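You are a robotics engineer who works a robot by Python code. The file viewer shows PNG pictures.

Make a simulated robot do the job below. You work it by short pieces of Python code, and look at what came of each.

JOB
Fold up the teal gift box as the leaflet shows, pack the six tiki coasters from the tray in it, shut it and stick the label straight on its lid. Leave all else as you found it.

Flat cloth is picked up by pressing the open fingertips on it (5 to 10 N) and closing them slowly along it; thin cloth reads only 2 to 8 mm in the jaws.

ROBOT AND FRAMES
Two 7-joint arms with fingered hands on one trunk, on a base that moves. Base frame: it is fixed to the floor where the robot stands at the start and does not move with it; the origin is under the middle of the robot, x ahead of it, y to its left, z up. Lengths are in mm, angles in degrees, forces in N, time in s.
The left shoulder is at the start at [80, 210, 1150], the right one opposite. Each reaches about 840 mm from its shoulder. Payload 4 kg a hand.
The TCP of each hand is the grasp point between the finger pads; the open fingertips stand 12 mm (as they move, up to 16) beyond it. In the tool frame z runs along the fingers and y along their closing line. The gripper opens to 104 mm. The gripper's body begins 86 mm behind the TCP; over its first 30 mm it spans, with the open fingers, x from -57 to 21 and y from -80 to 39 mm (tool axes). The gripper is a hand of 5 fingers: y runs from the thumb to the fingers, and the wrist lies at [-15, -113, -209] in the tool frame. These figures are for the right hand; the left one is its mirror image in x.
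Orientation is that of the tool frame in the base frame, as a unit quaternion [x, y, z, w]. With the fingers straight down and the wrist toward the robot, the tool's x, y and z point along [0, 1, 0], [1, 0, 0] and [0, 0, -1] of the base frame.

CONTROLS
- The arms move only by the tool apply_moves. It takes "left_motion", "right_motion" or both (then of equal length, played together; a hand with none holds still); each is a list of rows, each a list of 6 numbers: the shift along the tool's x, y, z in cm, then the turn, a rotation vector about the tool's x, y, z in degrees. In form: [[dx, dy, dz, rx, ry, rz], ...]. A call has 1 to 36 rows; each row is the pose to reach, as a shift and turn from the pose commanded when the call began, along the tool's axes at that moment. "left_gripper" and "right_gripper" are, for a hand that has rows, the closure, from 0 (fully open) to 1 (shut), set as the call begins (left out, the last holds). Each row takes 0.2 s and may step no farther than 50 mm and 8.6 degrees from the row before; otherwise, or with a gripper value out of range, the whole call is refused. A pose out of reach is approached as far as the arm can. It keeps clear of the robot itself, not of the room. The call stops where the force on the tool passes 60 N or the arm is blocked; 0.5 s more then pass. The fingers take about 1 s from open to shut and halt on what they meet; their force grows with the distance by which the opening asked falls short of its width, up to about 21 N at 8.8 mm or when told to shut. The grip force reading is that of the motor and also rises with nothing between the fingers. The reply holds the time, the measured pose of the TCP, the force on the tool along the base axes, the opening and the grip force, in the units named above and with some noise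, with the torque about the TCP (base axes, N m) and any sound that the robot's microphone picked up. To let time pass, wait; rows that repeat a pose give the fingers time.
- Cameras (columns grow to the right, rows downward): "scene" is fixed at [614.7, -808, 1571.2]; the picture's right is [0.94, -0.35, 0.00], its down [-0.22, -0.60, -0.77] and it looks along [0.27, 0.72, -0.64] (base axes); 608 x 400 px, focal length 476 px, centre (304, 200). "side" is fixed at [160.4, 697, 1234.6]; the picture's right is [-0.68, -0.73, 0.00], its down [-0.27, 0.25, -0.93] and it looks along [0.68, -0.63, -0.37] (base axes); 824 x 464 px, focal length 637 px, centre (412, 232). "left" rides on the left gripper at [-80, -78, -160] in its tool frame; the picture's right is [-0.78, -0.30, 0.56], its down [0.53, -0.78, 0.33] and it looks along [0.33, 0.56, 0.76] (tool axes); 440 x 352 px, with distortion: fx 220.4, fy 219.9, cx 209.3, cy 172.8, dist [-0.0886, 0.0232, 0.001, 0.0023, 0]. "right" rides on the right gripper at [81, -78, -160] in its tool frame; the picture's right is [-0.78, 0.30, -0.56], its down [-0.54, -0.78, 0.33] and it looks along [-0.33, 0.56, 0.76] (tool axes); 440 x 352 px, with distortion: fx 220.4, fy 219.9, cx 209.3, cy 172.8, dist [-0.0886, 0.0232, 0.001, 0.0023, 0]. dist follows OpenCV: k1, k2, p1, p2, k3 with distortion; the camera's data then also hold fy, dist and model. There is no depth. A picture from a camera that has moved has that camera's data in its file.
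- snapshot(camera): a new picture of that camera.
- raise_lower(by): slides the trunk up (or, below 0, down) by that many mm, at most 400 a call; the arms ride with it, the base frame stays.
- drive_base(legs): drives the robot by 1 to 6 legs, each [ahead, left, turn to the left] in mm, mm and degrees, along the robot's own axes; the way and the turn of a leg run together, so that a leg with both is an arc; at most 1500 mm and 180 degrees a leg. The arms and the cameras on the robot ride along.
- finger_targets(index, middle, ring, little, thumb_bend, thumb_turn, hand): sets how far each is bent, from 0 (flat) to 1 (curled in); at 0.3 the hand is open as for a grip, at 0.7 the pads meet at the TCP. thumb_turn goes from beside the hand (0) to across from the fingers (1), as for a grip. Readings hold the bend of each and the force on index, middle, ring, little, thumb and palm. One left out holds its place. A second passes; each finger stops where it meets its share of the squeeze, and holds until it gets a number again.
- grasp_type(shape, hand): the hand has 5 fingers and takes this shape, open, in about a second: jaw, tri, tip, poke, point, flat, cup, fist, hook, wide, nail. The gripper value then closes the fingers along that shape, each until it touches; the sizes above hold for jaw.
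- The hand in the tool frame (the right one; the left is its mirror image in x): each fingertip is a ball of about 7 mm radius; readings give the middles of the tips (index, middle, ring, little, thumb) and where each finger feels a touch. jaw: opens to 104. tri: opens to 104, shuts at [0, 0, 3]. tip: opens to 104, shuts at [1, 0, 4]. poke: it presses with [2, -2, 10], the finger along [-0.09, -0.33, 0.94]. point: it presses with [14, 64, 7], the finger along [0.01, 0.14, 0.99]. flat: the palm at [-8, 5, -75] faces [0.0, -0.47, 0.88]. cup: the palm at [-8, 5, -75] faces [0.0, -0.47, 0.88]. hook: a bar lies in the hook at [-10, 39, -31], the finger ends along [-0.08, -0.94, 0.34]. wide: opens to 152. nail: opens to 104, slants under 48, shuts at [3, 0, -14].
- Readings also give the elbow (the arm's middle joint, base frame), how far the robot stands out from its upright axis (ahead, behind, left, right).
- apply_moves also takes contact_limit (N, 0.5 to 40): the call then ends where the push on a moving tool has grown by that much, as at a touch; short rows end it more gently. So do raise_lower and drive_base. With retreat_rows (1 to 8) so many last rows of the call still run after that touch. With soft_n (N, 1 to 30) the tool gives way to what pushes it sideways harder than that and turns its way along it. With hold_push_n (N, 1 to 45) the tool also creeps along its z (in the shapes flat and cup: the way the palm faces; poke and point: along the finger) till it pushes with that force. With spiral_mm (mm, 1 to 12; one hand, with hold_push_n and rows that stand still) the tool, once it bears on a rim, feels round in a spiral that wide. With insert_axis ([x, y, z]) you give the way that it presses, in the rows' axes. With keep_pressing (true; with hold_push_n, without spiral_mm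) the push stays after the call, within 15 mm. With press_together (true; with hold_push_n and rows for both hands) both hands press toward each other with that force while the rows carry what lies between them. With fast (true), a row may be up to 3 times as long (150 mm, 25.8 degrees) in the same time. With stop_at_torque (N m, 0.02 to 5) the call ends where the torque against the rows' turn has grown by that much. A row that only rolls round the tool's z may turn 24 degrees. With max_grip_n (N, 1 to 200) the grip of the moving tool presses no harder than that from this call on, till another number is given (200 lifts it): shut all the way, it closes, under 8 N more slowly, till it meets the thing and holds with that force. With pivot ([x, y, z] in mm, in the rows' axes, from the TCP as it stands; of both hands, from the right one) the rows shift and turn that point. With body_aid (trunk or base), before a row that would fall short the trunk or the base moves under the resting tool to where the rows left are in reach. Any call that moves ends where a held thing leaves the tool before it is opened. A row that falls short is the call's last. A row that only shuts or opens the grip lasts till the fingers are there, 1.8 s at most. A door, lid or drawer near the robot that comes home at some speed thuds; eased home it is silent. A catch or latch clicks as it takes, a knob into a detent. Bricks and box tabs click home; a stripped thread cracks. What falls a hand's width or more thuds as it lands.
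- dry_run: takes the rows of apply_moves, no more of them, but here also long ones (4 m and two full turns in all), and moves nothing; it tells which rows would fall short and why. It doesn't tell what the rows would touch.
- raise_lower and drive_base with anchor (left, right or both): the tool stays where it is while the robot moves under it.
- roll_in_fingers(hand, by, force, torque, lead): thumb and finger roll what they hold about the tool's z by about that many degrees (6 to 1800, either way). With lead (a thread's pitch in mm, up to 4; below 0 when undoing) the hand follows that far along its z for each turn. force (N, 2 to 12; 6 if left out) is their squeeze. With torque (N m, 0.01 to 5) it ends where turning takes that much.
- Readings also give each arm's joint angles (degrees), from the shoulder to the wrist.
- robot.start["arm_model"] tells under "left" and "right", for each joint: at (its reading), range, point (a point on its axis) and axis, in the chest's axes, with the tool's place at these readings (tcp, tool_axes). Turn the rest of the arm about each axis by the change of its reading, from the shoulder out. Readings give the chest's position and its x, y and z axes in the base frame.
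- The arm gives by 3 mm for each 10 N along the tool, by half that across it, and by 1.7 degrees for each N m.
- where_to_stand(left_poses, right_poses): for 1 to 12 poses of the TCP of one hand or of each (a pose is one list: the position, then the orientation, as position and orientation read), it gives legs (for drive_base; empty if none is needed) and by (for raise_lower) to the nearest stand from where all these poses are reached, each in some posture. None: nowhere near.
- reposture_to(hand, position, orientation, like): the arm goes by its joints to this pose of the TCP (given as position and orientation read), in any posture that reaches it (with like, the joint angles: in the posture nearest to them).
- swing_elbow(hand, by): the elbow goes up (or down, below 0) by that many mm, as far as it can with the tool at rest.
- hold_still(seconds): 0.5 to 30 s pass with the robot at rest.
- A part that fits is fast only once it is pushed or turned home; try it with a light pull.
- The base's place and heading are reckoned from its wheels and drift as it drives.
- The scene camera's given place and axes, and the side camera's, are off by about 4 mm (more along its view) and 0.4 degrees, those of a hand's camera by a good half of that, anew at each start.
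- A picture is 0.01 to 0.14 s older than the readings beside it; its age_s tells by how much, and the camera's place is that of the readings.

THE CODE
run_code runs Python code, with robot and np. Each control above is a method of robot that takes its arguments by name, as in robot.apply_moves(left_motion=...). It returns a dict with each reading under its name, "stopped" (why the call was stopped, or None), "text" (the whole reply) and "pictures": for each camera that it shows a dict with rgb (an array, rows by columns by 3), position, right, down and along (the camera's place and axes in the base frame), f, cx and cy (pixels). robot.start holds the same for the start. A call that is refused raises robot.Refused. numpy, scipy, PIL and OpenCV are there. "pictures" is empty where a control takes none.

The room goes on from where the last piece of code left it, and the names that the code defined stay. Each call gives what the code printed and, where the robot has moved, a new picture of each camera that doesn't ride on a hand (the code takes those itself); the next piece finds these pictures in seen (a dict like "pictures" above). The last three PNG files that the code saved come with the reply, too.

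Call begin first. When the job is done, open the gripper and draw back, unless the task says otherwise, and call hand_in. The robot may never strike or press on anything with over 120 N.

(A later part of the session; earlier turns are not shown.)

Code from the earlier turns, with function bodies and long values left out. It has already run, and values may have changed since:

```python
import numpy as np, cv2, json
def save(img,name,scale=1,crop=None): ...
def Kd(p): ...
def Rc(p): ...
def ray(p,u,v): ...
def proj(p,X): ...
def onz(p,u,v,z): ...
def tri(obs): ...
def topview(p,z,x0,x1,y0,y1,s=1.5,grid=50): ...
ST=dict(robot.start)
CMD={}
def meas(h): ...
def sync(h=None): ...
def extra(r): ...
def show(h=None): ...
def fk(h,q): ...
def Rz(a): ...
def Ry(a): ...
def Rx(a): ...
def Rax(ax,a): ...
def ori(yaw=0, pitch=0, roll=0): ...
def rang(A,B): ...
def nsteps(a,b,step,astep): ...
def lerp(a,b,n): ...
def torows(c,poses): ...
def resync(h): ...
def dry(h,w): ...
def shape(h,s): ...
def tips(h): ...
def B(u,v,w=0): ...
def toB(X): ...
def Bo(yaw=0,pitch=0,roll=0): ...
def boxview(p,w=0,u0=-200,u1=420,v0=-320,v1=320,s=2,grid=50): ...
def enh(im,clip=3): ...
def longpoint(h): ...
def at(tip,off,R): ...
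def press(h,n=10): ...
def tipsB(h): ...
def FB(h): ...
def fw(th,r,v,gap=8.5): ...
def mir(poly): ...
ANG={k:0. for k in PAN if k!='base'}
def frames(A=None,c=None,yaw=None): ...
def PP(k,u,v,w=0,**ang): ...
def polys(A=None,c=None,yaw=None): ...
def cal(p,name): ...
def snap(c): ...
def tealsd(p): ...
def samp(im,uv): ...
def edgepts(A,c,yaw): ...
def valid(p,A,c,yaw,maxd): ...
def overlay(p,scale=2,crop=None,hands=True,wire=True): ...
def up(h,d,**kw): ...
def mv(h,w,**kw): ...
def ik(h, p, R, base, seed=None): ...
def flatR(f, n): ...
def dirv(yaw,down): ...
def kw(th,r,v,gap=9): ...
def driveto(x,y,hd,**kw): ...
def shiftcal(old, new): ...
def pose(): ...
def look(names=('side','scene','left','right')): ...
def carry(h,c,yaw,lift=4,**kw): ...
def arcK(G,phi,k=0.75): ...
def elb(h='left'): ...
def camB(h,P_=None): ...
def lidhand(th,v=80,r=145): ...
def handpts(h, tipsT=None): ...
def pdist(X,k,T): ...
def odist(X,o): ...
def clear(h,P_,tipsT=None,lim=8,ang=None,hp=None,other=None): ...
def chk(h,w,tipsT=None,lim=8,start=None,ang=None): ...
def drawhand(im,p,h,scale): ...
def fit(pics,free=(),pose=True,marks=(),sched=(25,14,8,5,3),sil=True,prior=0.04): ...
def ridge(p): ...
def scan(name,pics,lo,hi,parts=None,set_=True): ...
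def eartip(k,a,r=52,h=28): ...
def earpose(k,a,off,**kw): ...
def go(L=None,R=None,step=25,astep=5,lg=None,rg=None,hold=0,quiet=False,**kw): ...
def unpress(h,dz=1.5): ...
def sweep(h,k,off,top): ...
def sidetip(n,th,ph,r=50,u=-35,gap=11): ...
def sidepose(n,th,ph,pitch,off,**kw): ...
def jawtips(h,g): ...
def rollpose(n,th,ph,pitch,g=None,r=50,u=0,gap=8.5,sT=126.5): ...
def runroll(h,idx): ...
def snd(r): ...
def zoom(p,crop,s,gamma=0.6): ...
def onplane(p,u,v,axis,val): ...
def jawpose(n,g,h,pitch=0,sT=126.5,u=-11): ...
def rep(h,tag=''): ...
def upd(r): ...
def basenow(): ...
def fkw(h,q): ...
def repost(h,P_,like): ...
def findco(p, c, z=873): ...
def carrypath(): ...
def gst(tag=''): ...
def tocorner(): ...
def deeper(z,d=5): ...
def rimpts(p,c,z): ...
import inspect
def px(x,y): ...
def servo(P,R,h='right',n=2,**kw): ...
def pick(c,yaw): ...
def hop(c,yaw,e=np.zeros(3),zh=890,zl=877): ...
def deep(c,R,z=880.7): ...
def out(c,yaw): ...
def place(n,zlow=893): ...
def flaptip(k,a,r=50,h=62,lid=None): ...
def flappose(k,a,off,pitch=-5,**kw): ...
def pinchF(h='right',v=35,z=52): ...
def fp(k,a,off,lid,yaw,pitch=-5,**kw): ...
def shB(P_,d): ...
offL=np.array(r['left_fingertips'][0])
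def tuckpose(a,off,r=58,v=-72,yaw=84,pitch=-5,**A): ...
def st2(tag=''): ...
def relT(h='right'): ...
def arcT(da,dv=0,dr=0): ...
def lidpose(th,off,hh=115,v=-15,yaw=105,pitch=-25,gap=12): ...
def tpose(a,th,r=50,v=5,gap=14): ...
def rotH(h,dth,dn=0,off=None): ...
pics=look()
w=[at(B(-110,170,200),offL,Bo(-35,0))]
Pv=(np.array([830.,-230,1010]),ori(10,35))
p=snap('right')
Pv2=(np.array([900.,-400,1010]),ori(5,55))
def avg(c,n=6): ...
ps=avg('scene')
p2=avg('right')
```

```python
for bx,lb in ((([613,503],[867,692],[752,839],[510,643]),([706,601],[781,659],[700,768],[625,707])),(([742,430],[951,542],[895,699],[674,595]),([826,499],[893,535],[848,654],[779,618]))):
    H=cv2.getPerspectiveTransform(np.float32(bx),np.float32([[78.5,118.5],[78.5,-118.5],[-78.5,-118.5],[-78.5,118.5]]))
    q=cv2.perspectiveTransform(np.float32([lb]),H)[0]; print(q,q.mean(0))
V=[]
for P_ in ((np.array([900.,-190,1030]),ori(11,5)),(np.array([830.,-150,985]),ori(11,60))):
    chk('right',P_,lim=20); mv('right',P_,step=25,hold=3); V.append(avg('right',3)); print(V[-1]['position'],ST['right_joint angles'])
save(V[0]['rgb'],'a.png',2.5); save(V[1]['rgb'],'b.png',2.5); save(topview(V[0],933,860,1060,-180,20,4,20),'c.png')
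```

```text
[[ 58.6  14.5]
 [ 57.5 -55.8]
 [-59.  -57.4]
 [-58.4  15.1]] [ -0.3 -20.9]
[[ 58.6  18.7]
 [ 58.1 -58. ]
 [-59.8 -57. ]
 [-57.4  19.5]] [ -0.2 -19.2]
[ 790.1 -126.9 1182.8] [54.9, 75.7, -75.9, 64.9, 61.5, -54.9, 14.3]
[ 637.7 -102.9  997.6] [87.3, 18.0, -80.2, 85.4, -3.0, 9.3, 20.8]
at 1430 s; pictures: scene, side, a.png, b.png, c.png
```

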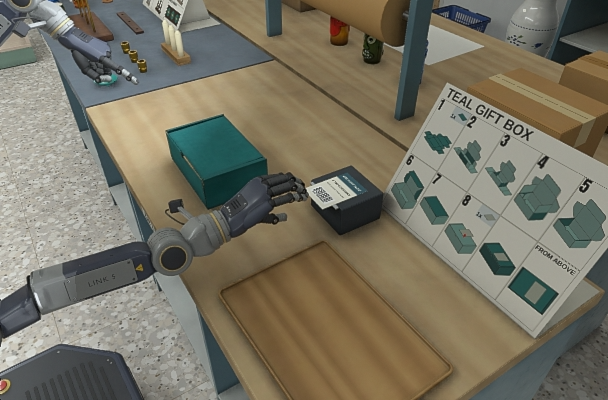

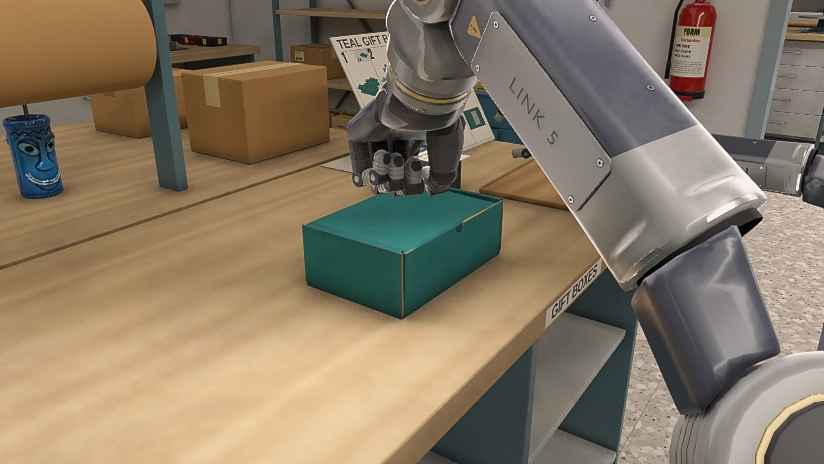

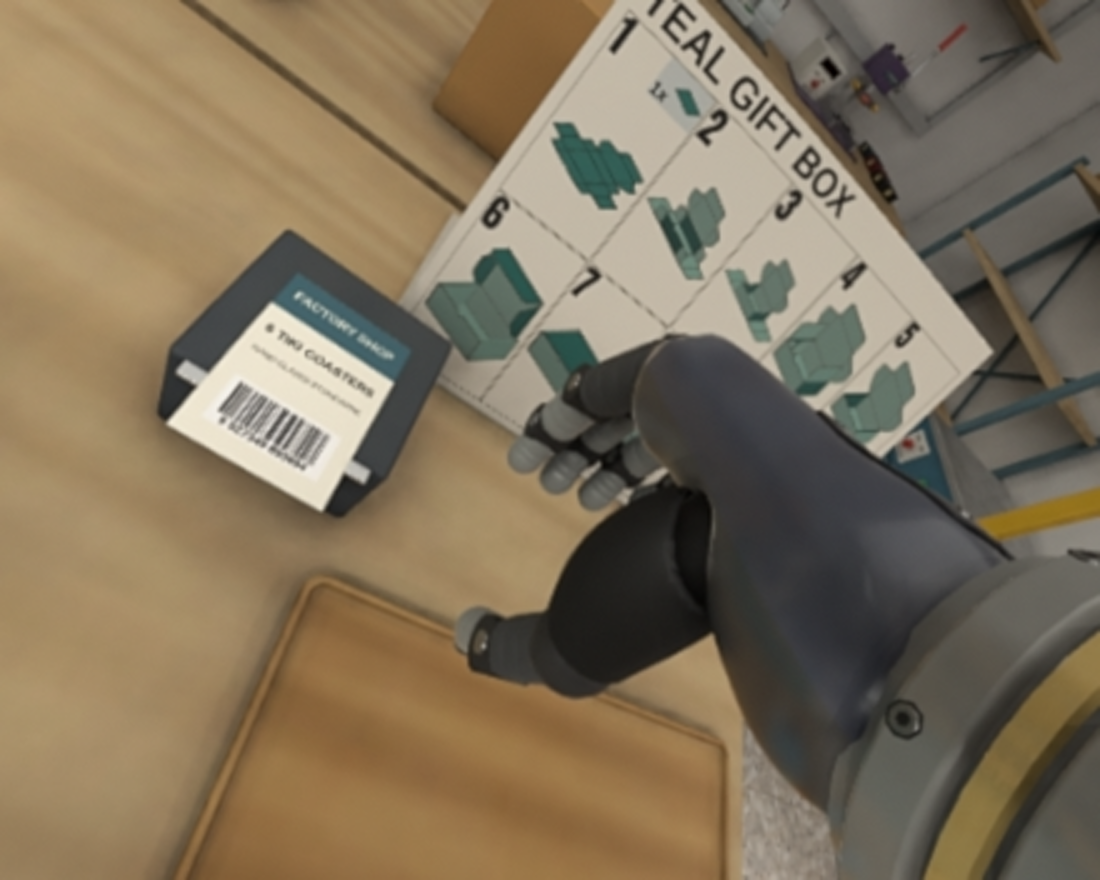

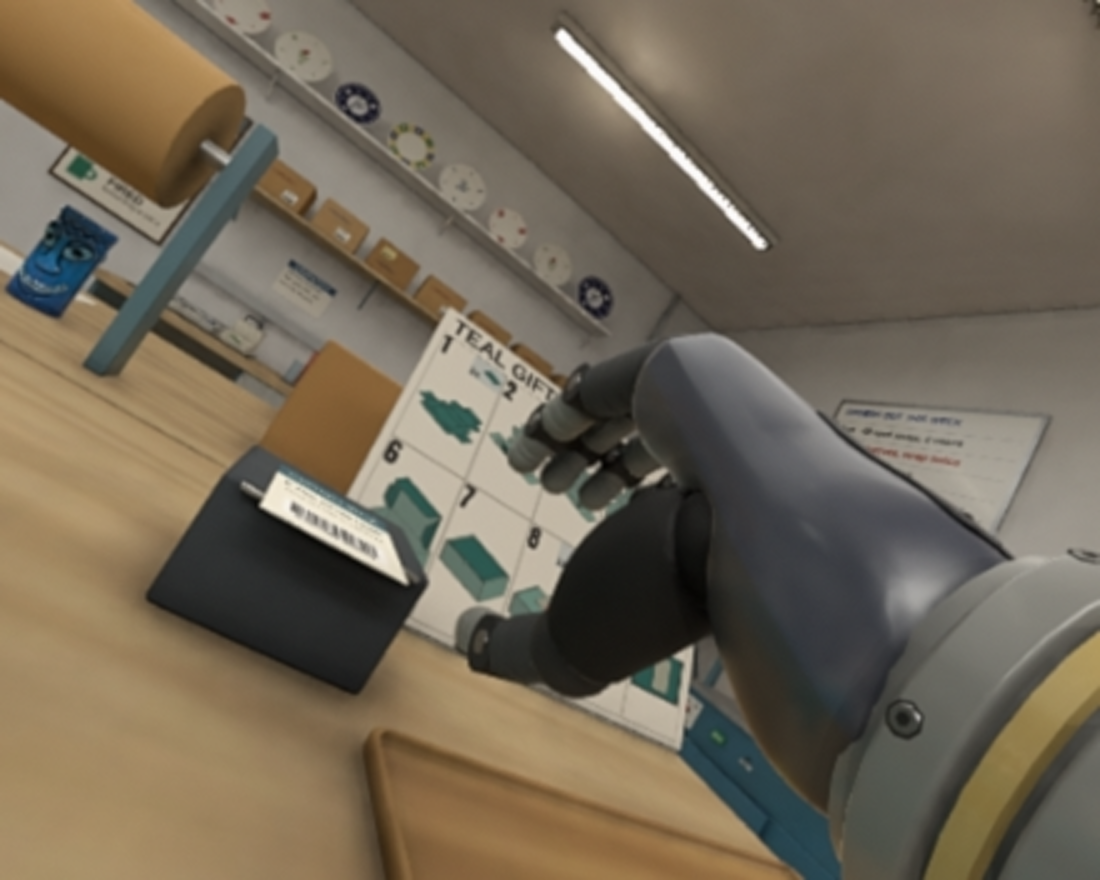

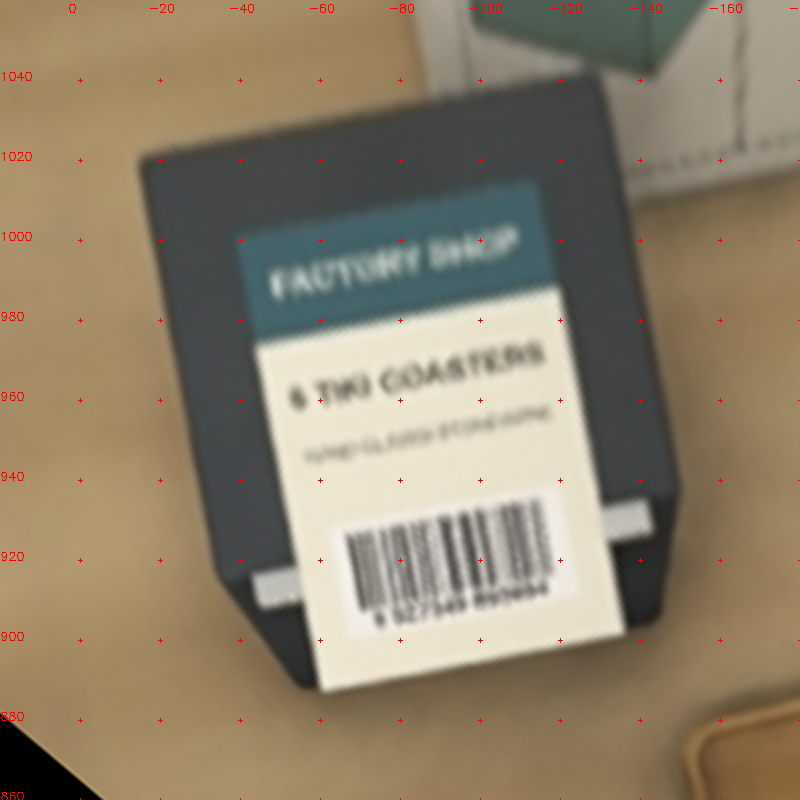

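```python
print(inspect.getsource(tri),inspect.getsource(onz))
f_=lambda x,y:((x+.5)/2.5-.5,(y+.5)/2.5-.5)
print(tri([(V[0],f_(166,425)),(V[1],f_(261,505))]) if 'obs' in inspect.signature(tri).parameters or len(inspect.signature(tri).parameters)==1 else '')
save(zoom(V[1],(50,170,190,285),7,0.6),'a.png'); save(zoom(V[0],(55,85,190,215),7,0.7),'b.png')
```

```text
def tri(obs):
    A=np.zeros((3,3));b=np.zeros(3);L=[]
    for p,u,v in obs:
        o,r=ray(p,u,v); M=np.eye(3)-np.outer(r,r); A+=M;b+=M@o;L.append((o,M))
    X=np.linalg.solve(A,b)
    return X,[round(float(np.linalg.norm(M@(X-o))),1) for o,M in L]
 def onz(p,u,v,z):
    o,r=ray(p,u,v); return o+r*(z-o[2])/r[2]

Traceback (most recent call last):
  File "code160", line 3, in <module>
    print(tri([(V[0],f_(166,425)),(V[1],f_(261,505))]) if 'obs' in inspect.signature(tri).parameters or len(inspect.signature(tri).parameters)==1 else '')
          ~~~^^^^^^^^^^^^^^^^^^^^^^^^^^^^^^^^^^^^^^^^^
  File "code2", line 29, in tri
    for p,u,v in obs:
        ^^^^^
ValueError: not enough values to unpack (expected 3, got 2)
at 1430 s; pictures: none, as the robot has not moved
```

```python
print(tri([(V[0],*f_(166,425)),(V[1],*f_(261,505))]),tri([(V[0],*f_(324,511)),(V[1],*f_(408,585))]))
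print(tri([(V[0],*f_(176,372)),(V[1],*f_(240,487))]))
save(zoom(V[1],(50,170,190,285),7,0.6),'a.png'); save(zoom(V[0],(55,85,190,215),7,0.7),'b.png')
```

```text
(array([886. , -62.1, 934.9]), [0.5, 0.5]) (array([ 902.1, -137. ,  934.1]), [0.2, 0.2])
(array([909.4, -45.4, 931.1]), [0.8, 0.8])
at 1430 s; pictures: a.png, b.png
```

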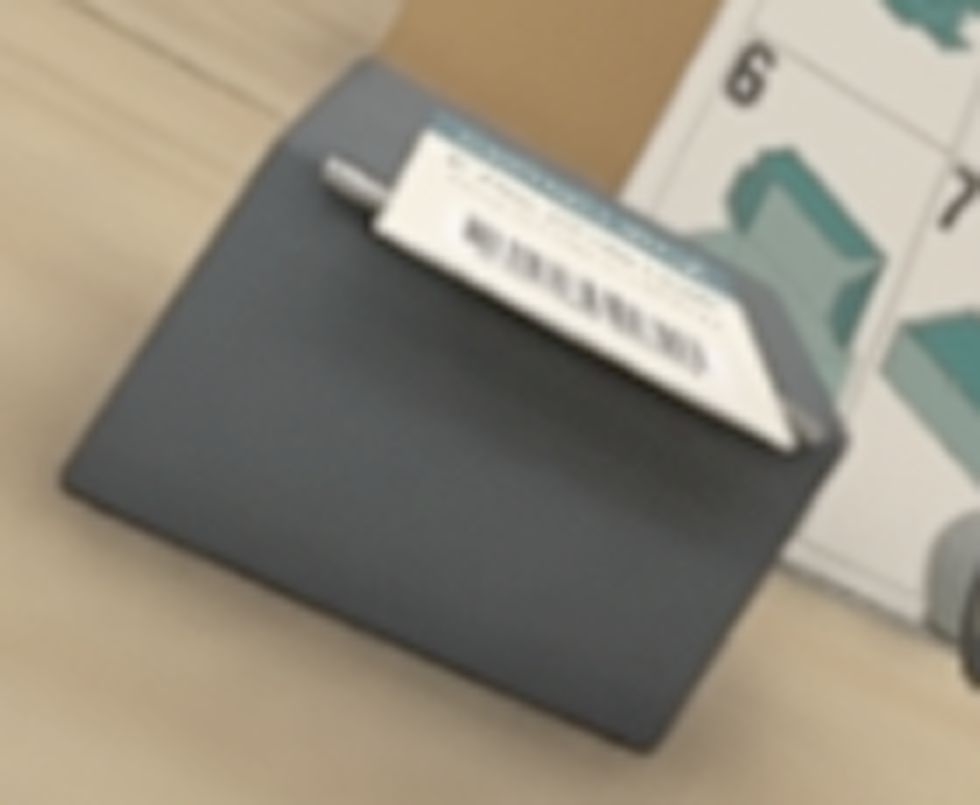

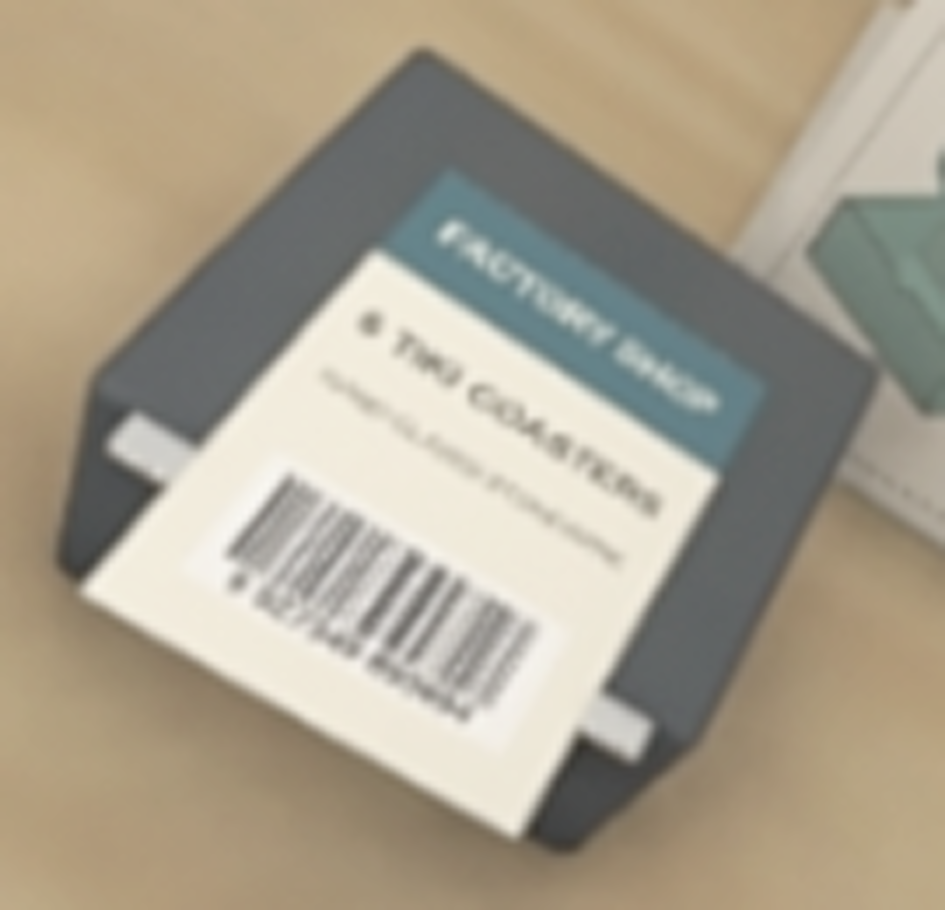

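```python
shape('right','tri')
for g in (0.7,1.0,0.7):
    mv('right',CMD['right'],rg=g,hold=7,max_grip_n=8); print(g,ST['right_gripper_width'],ST['right_fingertips'],ST['right_bend'],ST['right_finger forces'])
print(ST['right_elbow'],ST['chest position'])
LF=np.array([894.,-99.5,934.3]); LY=11.3; fw_=Rz(LY)@np.array([1.,0,0])
for pt in (58,62,65):
    Rl=ori(LY,pt); Pg=(LF+fw_*12+[0,0,2],Rl)
    e,q,el=ik('right',Pg[0],Pg[1],basenow(),ST['right_joint angles'])
    print(pt,clear('right',Pg,lim=30),'wrist',Pg[0]+Rl@np.array([-15,-113,-209]),'elbow',el,q.round(),dry('right',[(Pg[0]-fw_*50,Rl),Pg]).split('\n')[0])
```

```text
0.7 32.1 [[9.2, 21.9, 4.5], [-9.5, 22.2, 4.0], [-24.9, -7.3, -56.0], [-37.3, -7.9, -62.3], [0.0, -24.5, 2.6]] [0.58, 0.58, 0.95, 0.96, 0.57, 1.0] [0.0, 0.0, 0.1, 0.0, 0.1, 0.0]
1.0 0.0 [[8.8, 0.8, 4.0], [-9.7, 1.4, 2.5], [-25.1, -6.0, -64.9], [-36.8, -6.0, -70.1], [0.4, -4.9, 1.7]] [0.7, 0.71, 1.0, 1.0, 0.71, 1.0] [0.1, 0.0, 0.0, 0.0, 0.0, 0.0]
0.7 30.2 [[8.5, 21.9, 3.7], [-8.6, 23.4, 4.7], [-25.2, -6.4, -54.8], [-36.5, -8.8, -61.7], [-0.3, -22.7, 2.7]] [0.58, 0.58, 0.95, 0.96, 0.59, 1.0] [0.0, 0.1, 0.0, 0.1, 0.0, 0.1]
[298.6, -254.8, 980.4] [157.7, 21.2, 1267.1]
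58 {'disp': (10, 'index3'), 'label': (6, 'thumb2')} wrist [ 676.2 -158.3  951.2] elbow [ 390.3 -241.3  996.1] [ 46.  28. -54.  60.  34.  17. -11.] every row is in reach
62 {'disp': (12, 'index3'), 'label': (6, 'thumb2'), 'tray': (28, 'wrist'), 'table': (20, 'wrist')} wrist [ 675.7 -158.4  934.6] elbow [ 392.9 -240.4  996.8] [ 45.  28. -55.  56.  31.  25.  -8.] every row is in reach
65 {'disp': (13, 'index3'), 'label': (7, 'thumb2'), 'tray': (20, 'wrist'), 'table': (7, 'wrist')} wrist [ 676.1 -158.3  922.2] elbow [ 400.9 -249.3 1002.8] [ 46.  30. -61.  53.  37.  31.  -9.] every row is in reach
at 1441 s; pictures: scene, side
```

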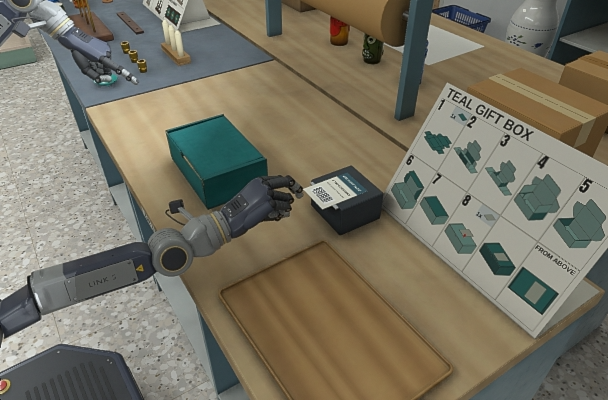

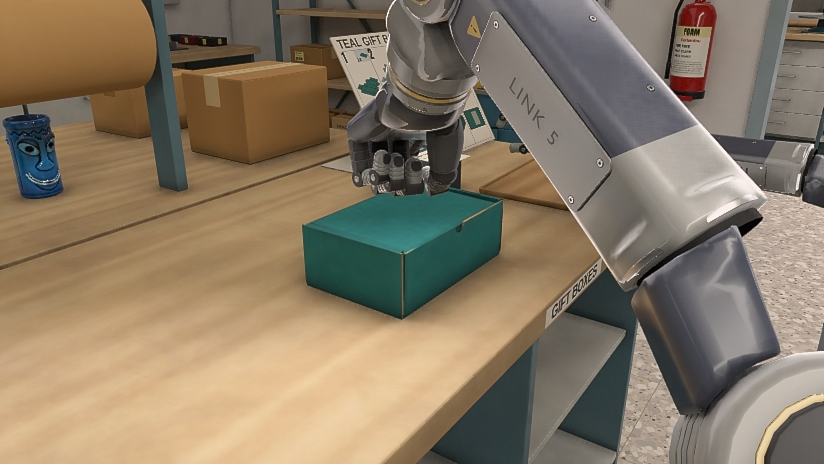

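```python
Rl=ori(LY,62); Pg=LF+fw_*13+[0,0,3]
chk('right',[(Pg-fw_*55+[0,0,20],Rl),(Pg-fw_*45,Rl)],lim=15)
mv('right',(Pg-fw_*55+[0,0,20],Rl),step=15); mv('right',(Pg-fw_*45,Rl),step=8,hold=3)
e=(Pg-fw_*45)-meas('right')[0]; print(e,rang(meas('right')[1],Rl))
p=avg('right',3)
def labpts(F_=LF,yaw=LY): 
    R_=Rz(yaw); return np.array([F_+R_@np.array(q) for q in([0,38.5,0],[0,-38.5,0],[116,-38.5,0],[116,38.5,0])])
def drawpoly(p,X,s,crop,gamma=0.7,tipsh='right'):
    im=np.ascontiguousarray(zoom(p,crop,s,gamma)); q=proj(p,np.vstack([np.linspace(a,b,8) for a,b in zip(X,np.roll(X,-1,0))]))
    cv2.polylines(im,[np.int32(((q-crop[:2]+.5)*s-.5)*8)],True,(255,0,0),1,cv2.LINE_AA,3)
    for t in proj(p,tips(tipsh)): cv2.circle(im,tuple(np.int32((t-crop[:2]+.5)*s)),3,(255,255,0),1)
    return im
save(drawpoly(p,labpts(),5,(110,120,300,290)),'a.png'); print(ST['right_elbow'])
```

```text
[1.8 0.5 0.2] 0.2852021024295019
[340.7, -218.2, 976.7]
at 1444 s; pictures: scene, side, a.png
```

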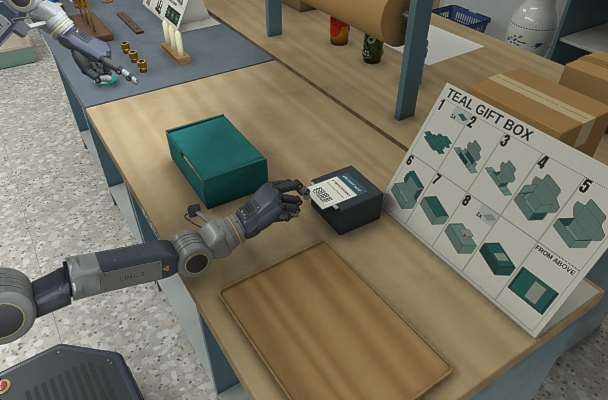

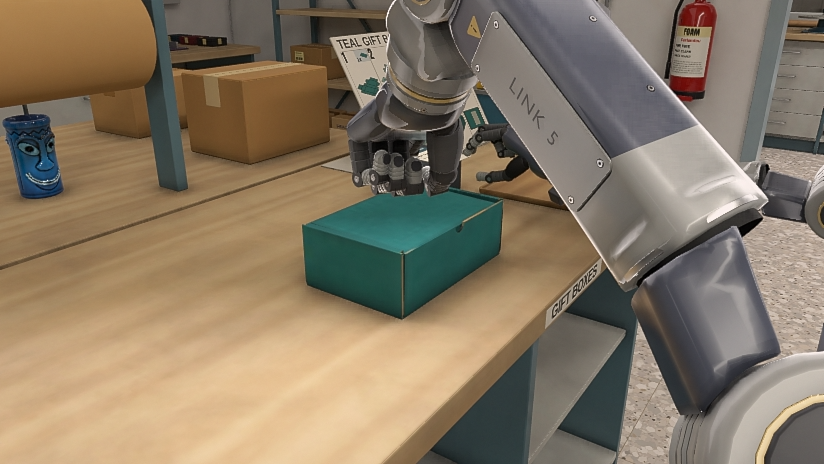

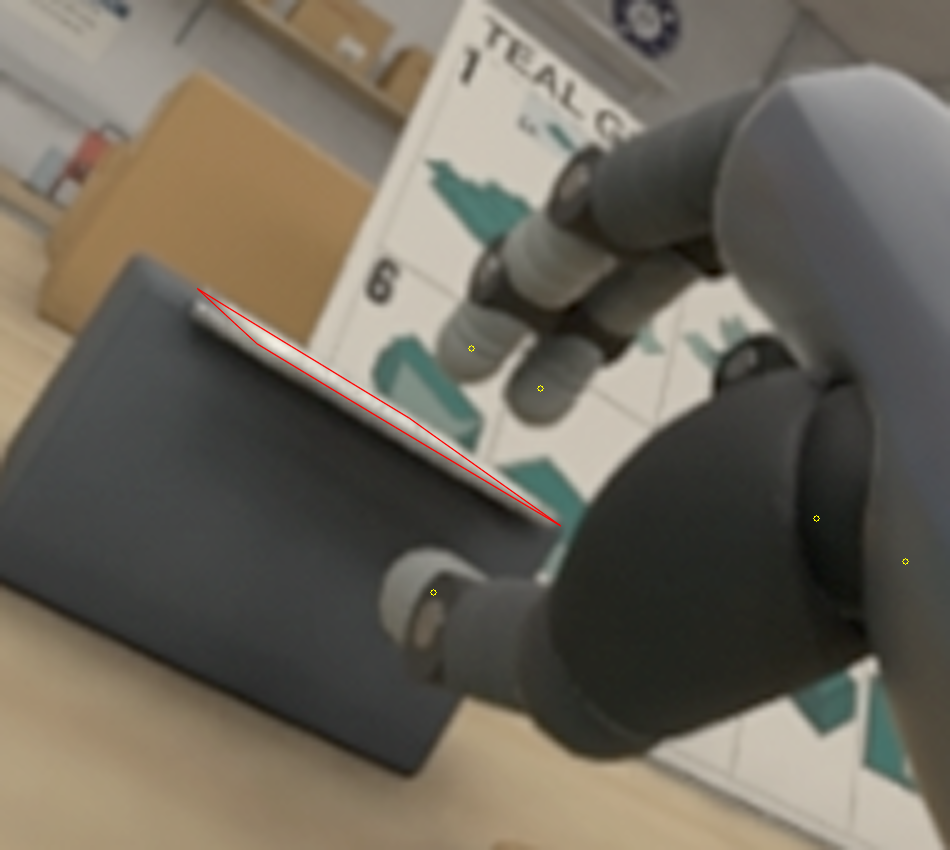

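```python
r=mv('right',(Pg+e*[1,1,0],Rl),step=4,contact_limit=3); mv('right',CMD['right'],hold=2); print(meas('right')[0],Pg,ST['right_finger forces'],ST['right_mean force'])
p=avg('right',2); ps=avg('scene',3)
save(drawpoly(p,labpts(),5,(110,120,300,290)),'a.png'); save(drawpoly(ps,labpts(),9,(270,160,380,240)),'b.png')
print([( (t-LF)@Rz(LY)).round(1) for t in tips('right')[[0,1,4]]])
```

```text
[907.1 -97.4 936.4] [906.7 -97.  937.3] [0.1, 0.1, 0.0, 0.0, 0.0, 0.0] [0.18, 0.13, 0.19]
[array([26.8,  7.9, 19.7]), array([28.4, -9.2, 20.5]), array([  5. ,  -0.8, -19.2])]
at 1447 s; pictures: scene, side, a.png, b.png
```

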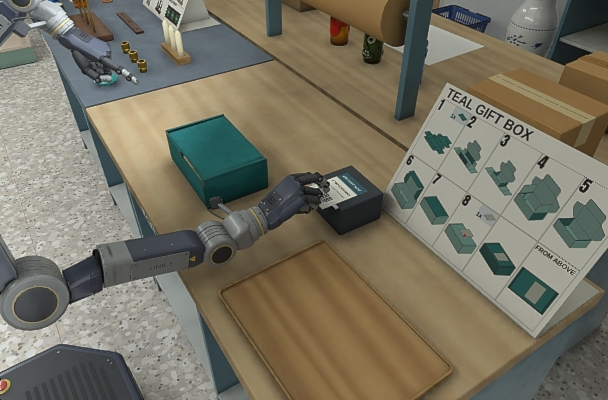

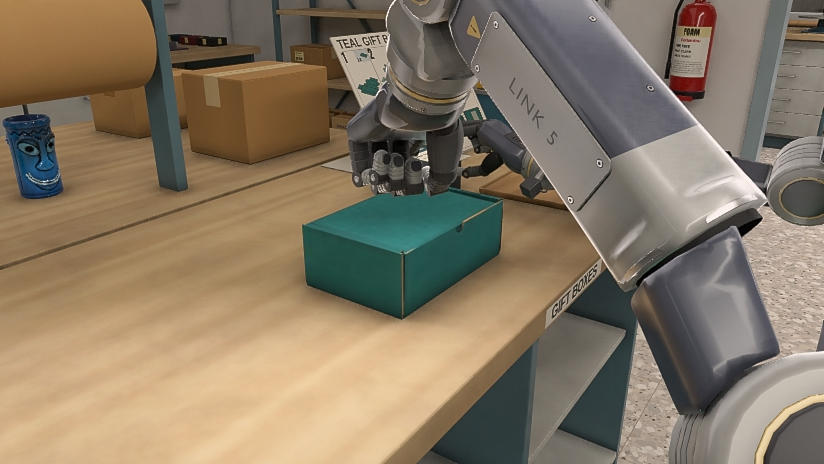

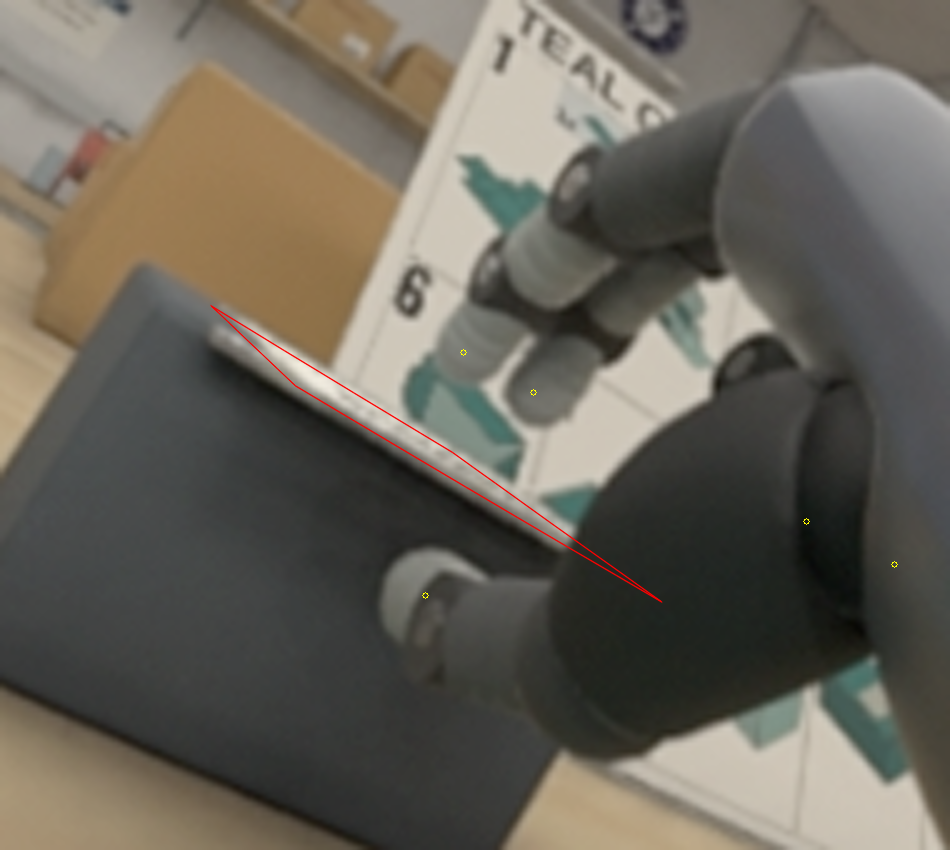

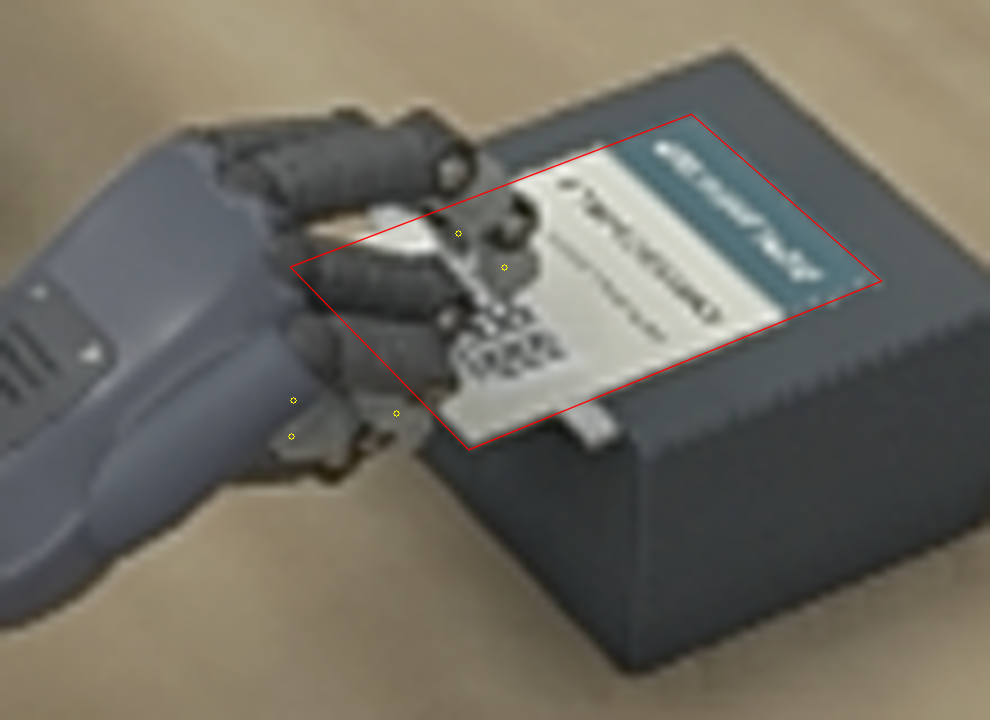

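```python
mv('right',CMD['right'],rg=1.0,max_grip_n=5,hold=8); gst('shut'); print(ST['right_fingertips'],ST['right_mean force'],ST['right_ft_torque'])
print([( (t-LF)@Rz(LY)).round(1) for t in tips('right')[[0,1,4]]])
p=avg('right',2); ps=avg('scene',3)
save(drawpoly(p,labpts(),5,(110,120,300,290)),'a.png'); save(drawpoly(ps,labpts(),9,(270,160,380,240)),'b.png')
```

```text
shut z 937.9 w 1.2 ff [1.4, 5.6, 0.0, 4.7] touch [[8.8, 1.0, 5.7], [-6.8, 2.8, 10.1], None, [0.0, -8.4, -9.5]] Fz 1.21
[[9.0, 6.4, 4.3], [-8.5, 5.6, 4.5], [-25.2, -5.1, -63.5], [-37.3, -5.6, -69.7], [-0.4, -9.1, 2.6]] [0.39, 0.1, 1.21] [0.03, -0.1, 0.0]
[array([18.9,  7.7,  7.3]), array([18.6, -9.8,  6.5]), array([10.2, -1.7, -5.7])]
at 1450 s; pictures: scene, side, a.png, b.png
```

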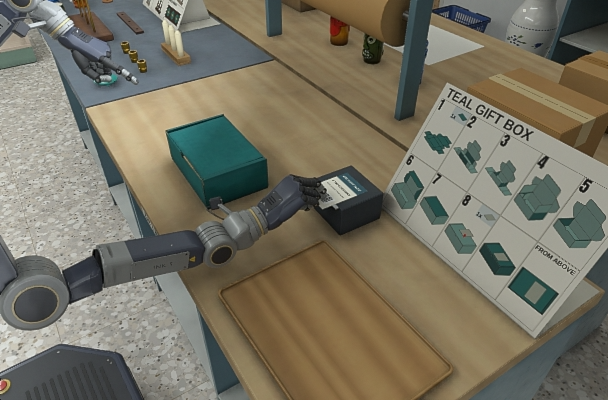

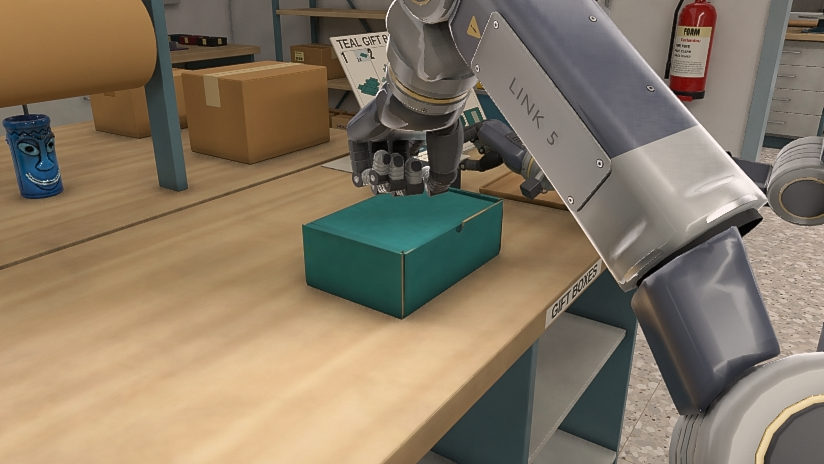

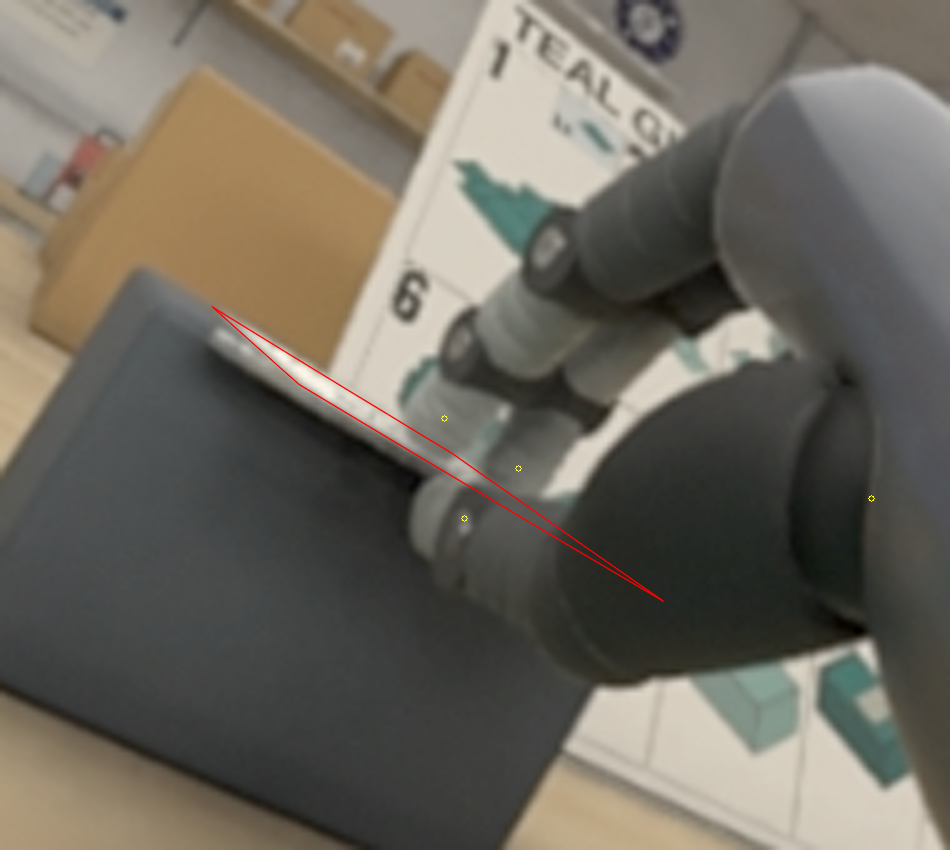

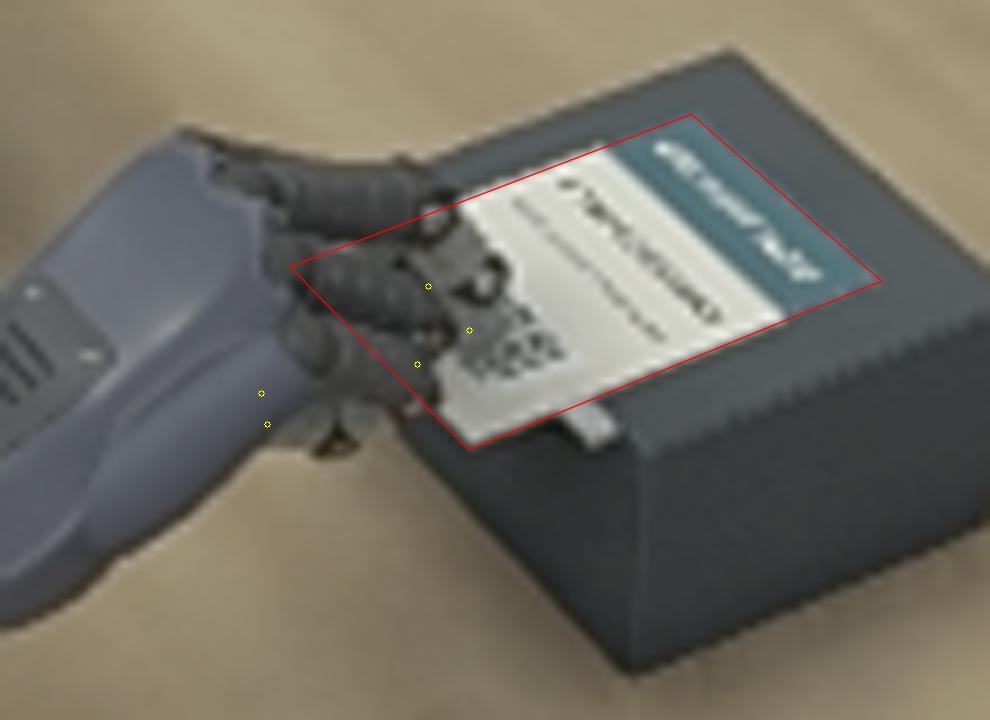

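```python
mv('right',CMD['right'],rg=1.0,max_grip_n=9,hold=3); gst('9N')
for i in range(4):
    r=mv('right',(CMD['right'][0]-fw_*1.0+[0,0,3],Rl),step=1.5,hold=3); gst(i); print('   ',ST['right_mean force'],ST['right_ft_torque'],ST['right_fingertips'][0],ST['right_fingertips'][4])
    if np.linalg.norm(ST['right_mean force'])>6: break
p=avg('right',2); ps=avg('scene',3)
save(drawpoly(p,labpts(),5,(110,120,300,290)),'a.png'); save(drawpoly(ps,labpts(),9,(270,160,380,240)),'b.png')
```

```text
9N z 938.1 w 1.5 ff [2.5, 8.7, 0.1, 8.9] touch [[9.1, 0.8, 4.8], [-5.3, 3.0, 11.1], None, [1.3, -8.0, -7.9]] Fz 2.11
0 z 941.1 w 1.6 ff [2.9, 6.7, 0.0, 8.1] touch [[8.7, -0.1, 5.4], [-4.5, 2.7, 9.6], None, [0.8, -5.8, -8.0]] Fz 1.46
    [0.75, 0.11, 1.46] [0.03, -0.13, 0.01] [9.0, 5.4, 2.7] [0.5, -7.4, 2.0]
1 z 945.8 w 1.5 ff [2.8, 5.4, 0.0, 6.9] touch [[9.6, 0.1, 5.3], [-5.5, 1.8, 8.1], None, [0.1, -5.0, -6.2]] Fz 0.92
    [-0.49, 0.06, 0.92] [0.01, -0.11, 0.04] [9.0, 5.4, 2.7] [0.1, -6.9, 2.0]
2 z 947.6 w 1.6 ff [2.4, 4.7, 0.0, 6.4] touch [[7.8, -0.1, 4.8], [-6.6, 1.0, 8.7], None, [0.3, -3.7, -2.8]] Fz 0.81
    [0.73, -0.2, 0.81] [0.01, -0.08, 0.01] [9.0, 5.4, 2.7] [0.1, -6.9, 2.0]
3 z 950.5 w 1.5 ff [1.9, 4.5, 0.0, 6.3] touch [[8.2, 0.4, 5.0], [-6.6, -0.3, 6.1], None, [-0.7, -3.3, 0.6]] Fz 0.27
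    [0.39, 0.05, 0.27] [0.04, -0.04, 0.02] [9.0, 5.4, 2.7] [0.1, -6.9, 2.0]
at 1456 s; pictures: scene, side, a.png, b.png
```

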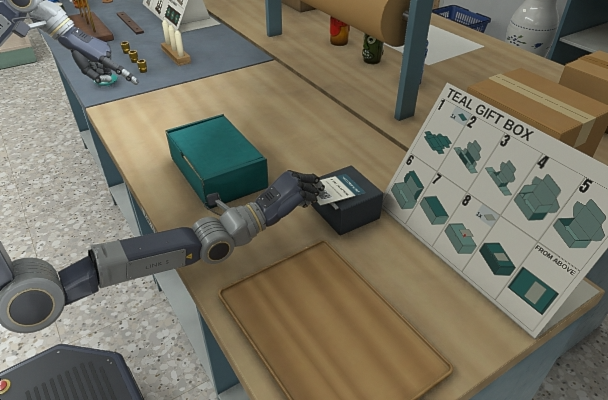

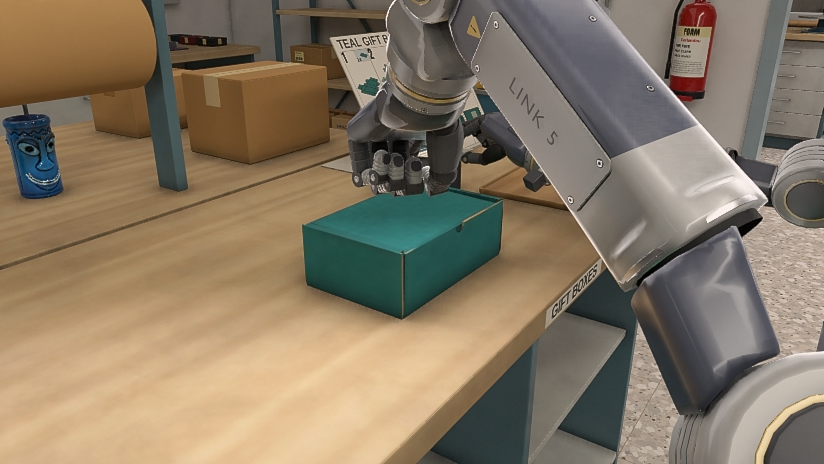

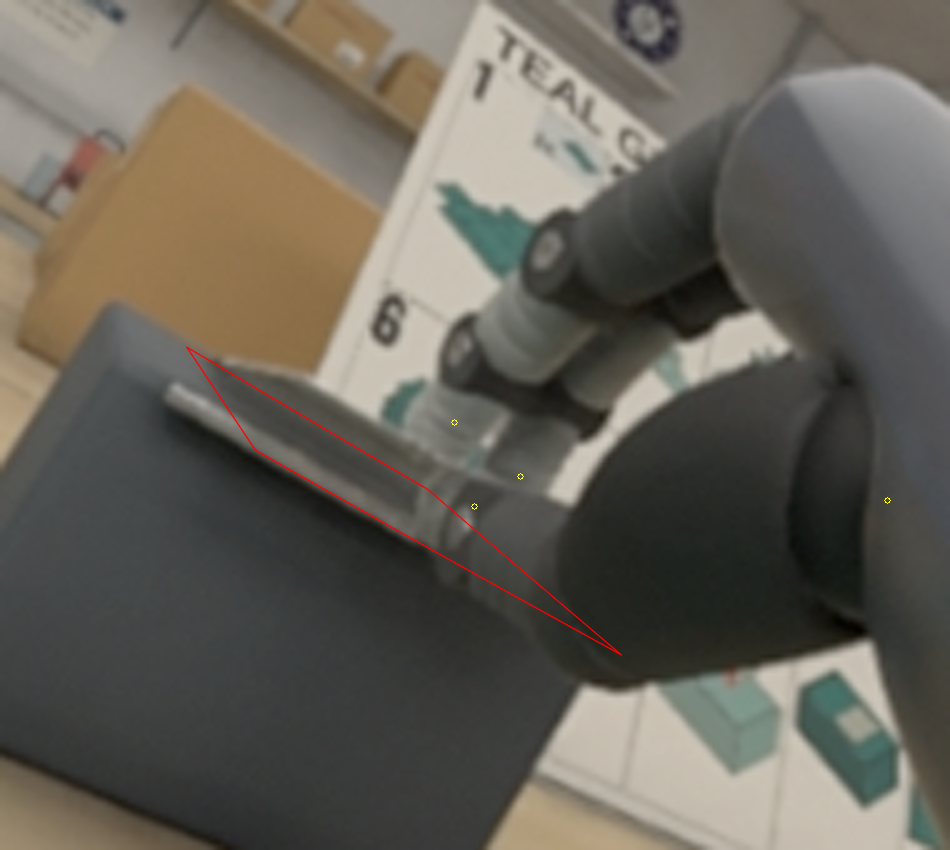

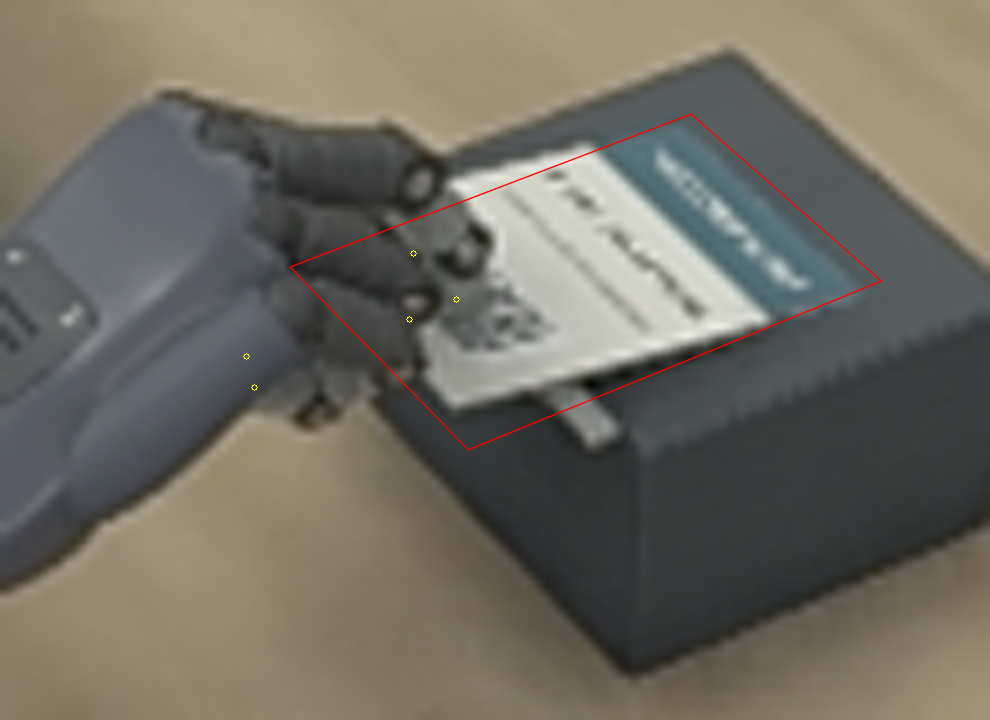

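```python
for i in range(3):
    r=mv('right',(CMD['right'][0]+[0,0,15],Rl),step=3,hold=2); gst(i); print('   ',ST['right_mean force'],ST['right_ft_torque'])
p=avg('right',2); ps=avg('scene',3)
save(zoom(p,(110,120,300,290),5,.7),'a.png'); save(zoom(ps,(260,140,380,240),8,.7),'b.png'); print(ST['right_fingertips'])
```

```text
0 z 965.4 w 1.1 ff [2.3, 3.7, 0.0, 6.0] touch [[8.7, 0.5, 3.7], [-8.3, -1.3, 3.4], None, [-0.6, -1.4, 0.2]] Fz 0.04
    [0.05, -0.08, 0.04] [0.0, -0.05, 0.02]
1 z 979.9 w 1.0 ff [2.7, 3.5, 0.0, 6.2] touch [[9.9, 0.2, 3.0], [-7.5, -2.0, 3.8], None, [-0.1, -2.2, 1.3]] Fz 0.48
    [0.05, -0.17, 0.48] [0.01, 0.01, 0.0]
2 z 994.0 w 0.9 ff [2.8, 3.5, 0.0, 6.3] touch [[8.8, 0.1, 2.4], [-10.2, -1.0, 2.7], None, [-1.2, -0.8, 2.4]] Fz 0.46
    [-0.08, -0.49, 0.46] [-0.01, 0.0, 0.01]
[[9.0, 5.4, 2.7], [-9.0, 3.6, 3.6], [-25.9, -5.2, -64.8], [-37.5, -6.0, -70.0], [0.1, -6.5, 2.9]]
at 1461 s; pictures: scene, side, a.png, b.png
```

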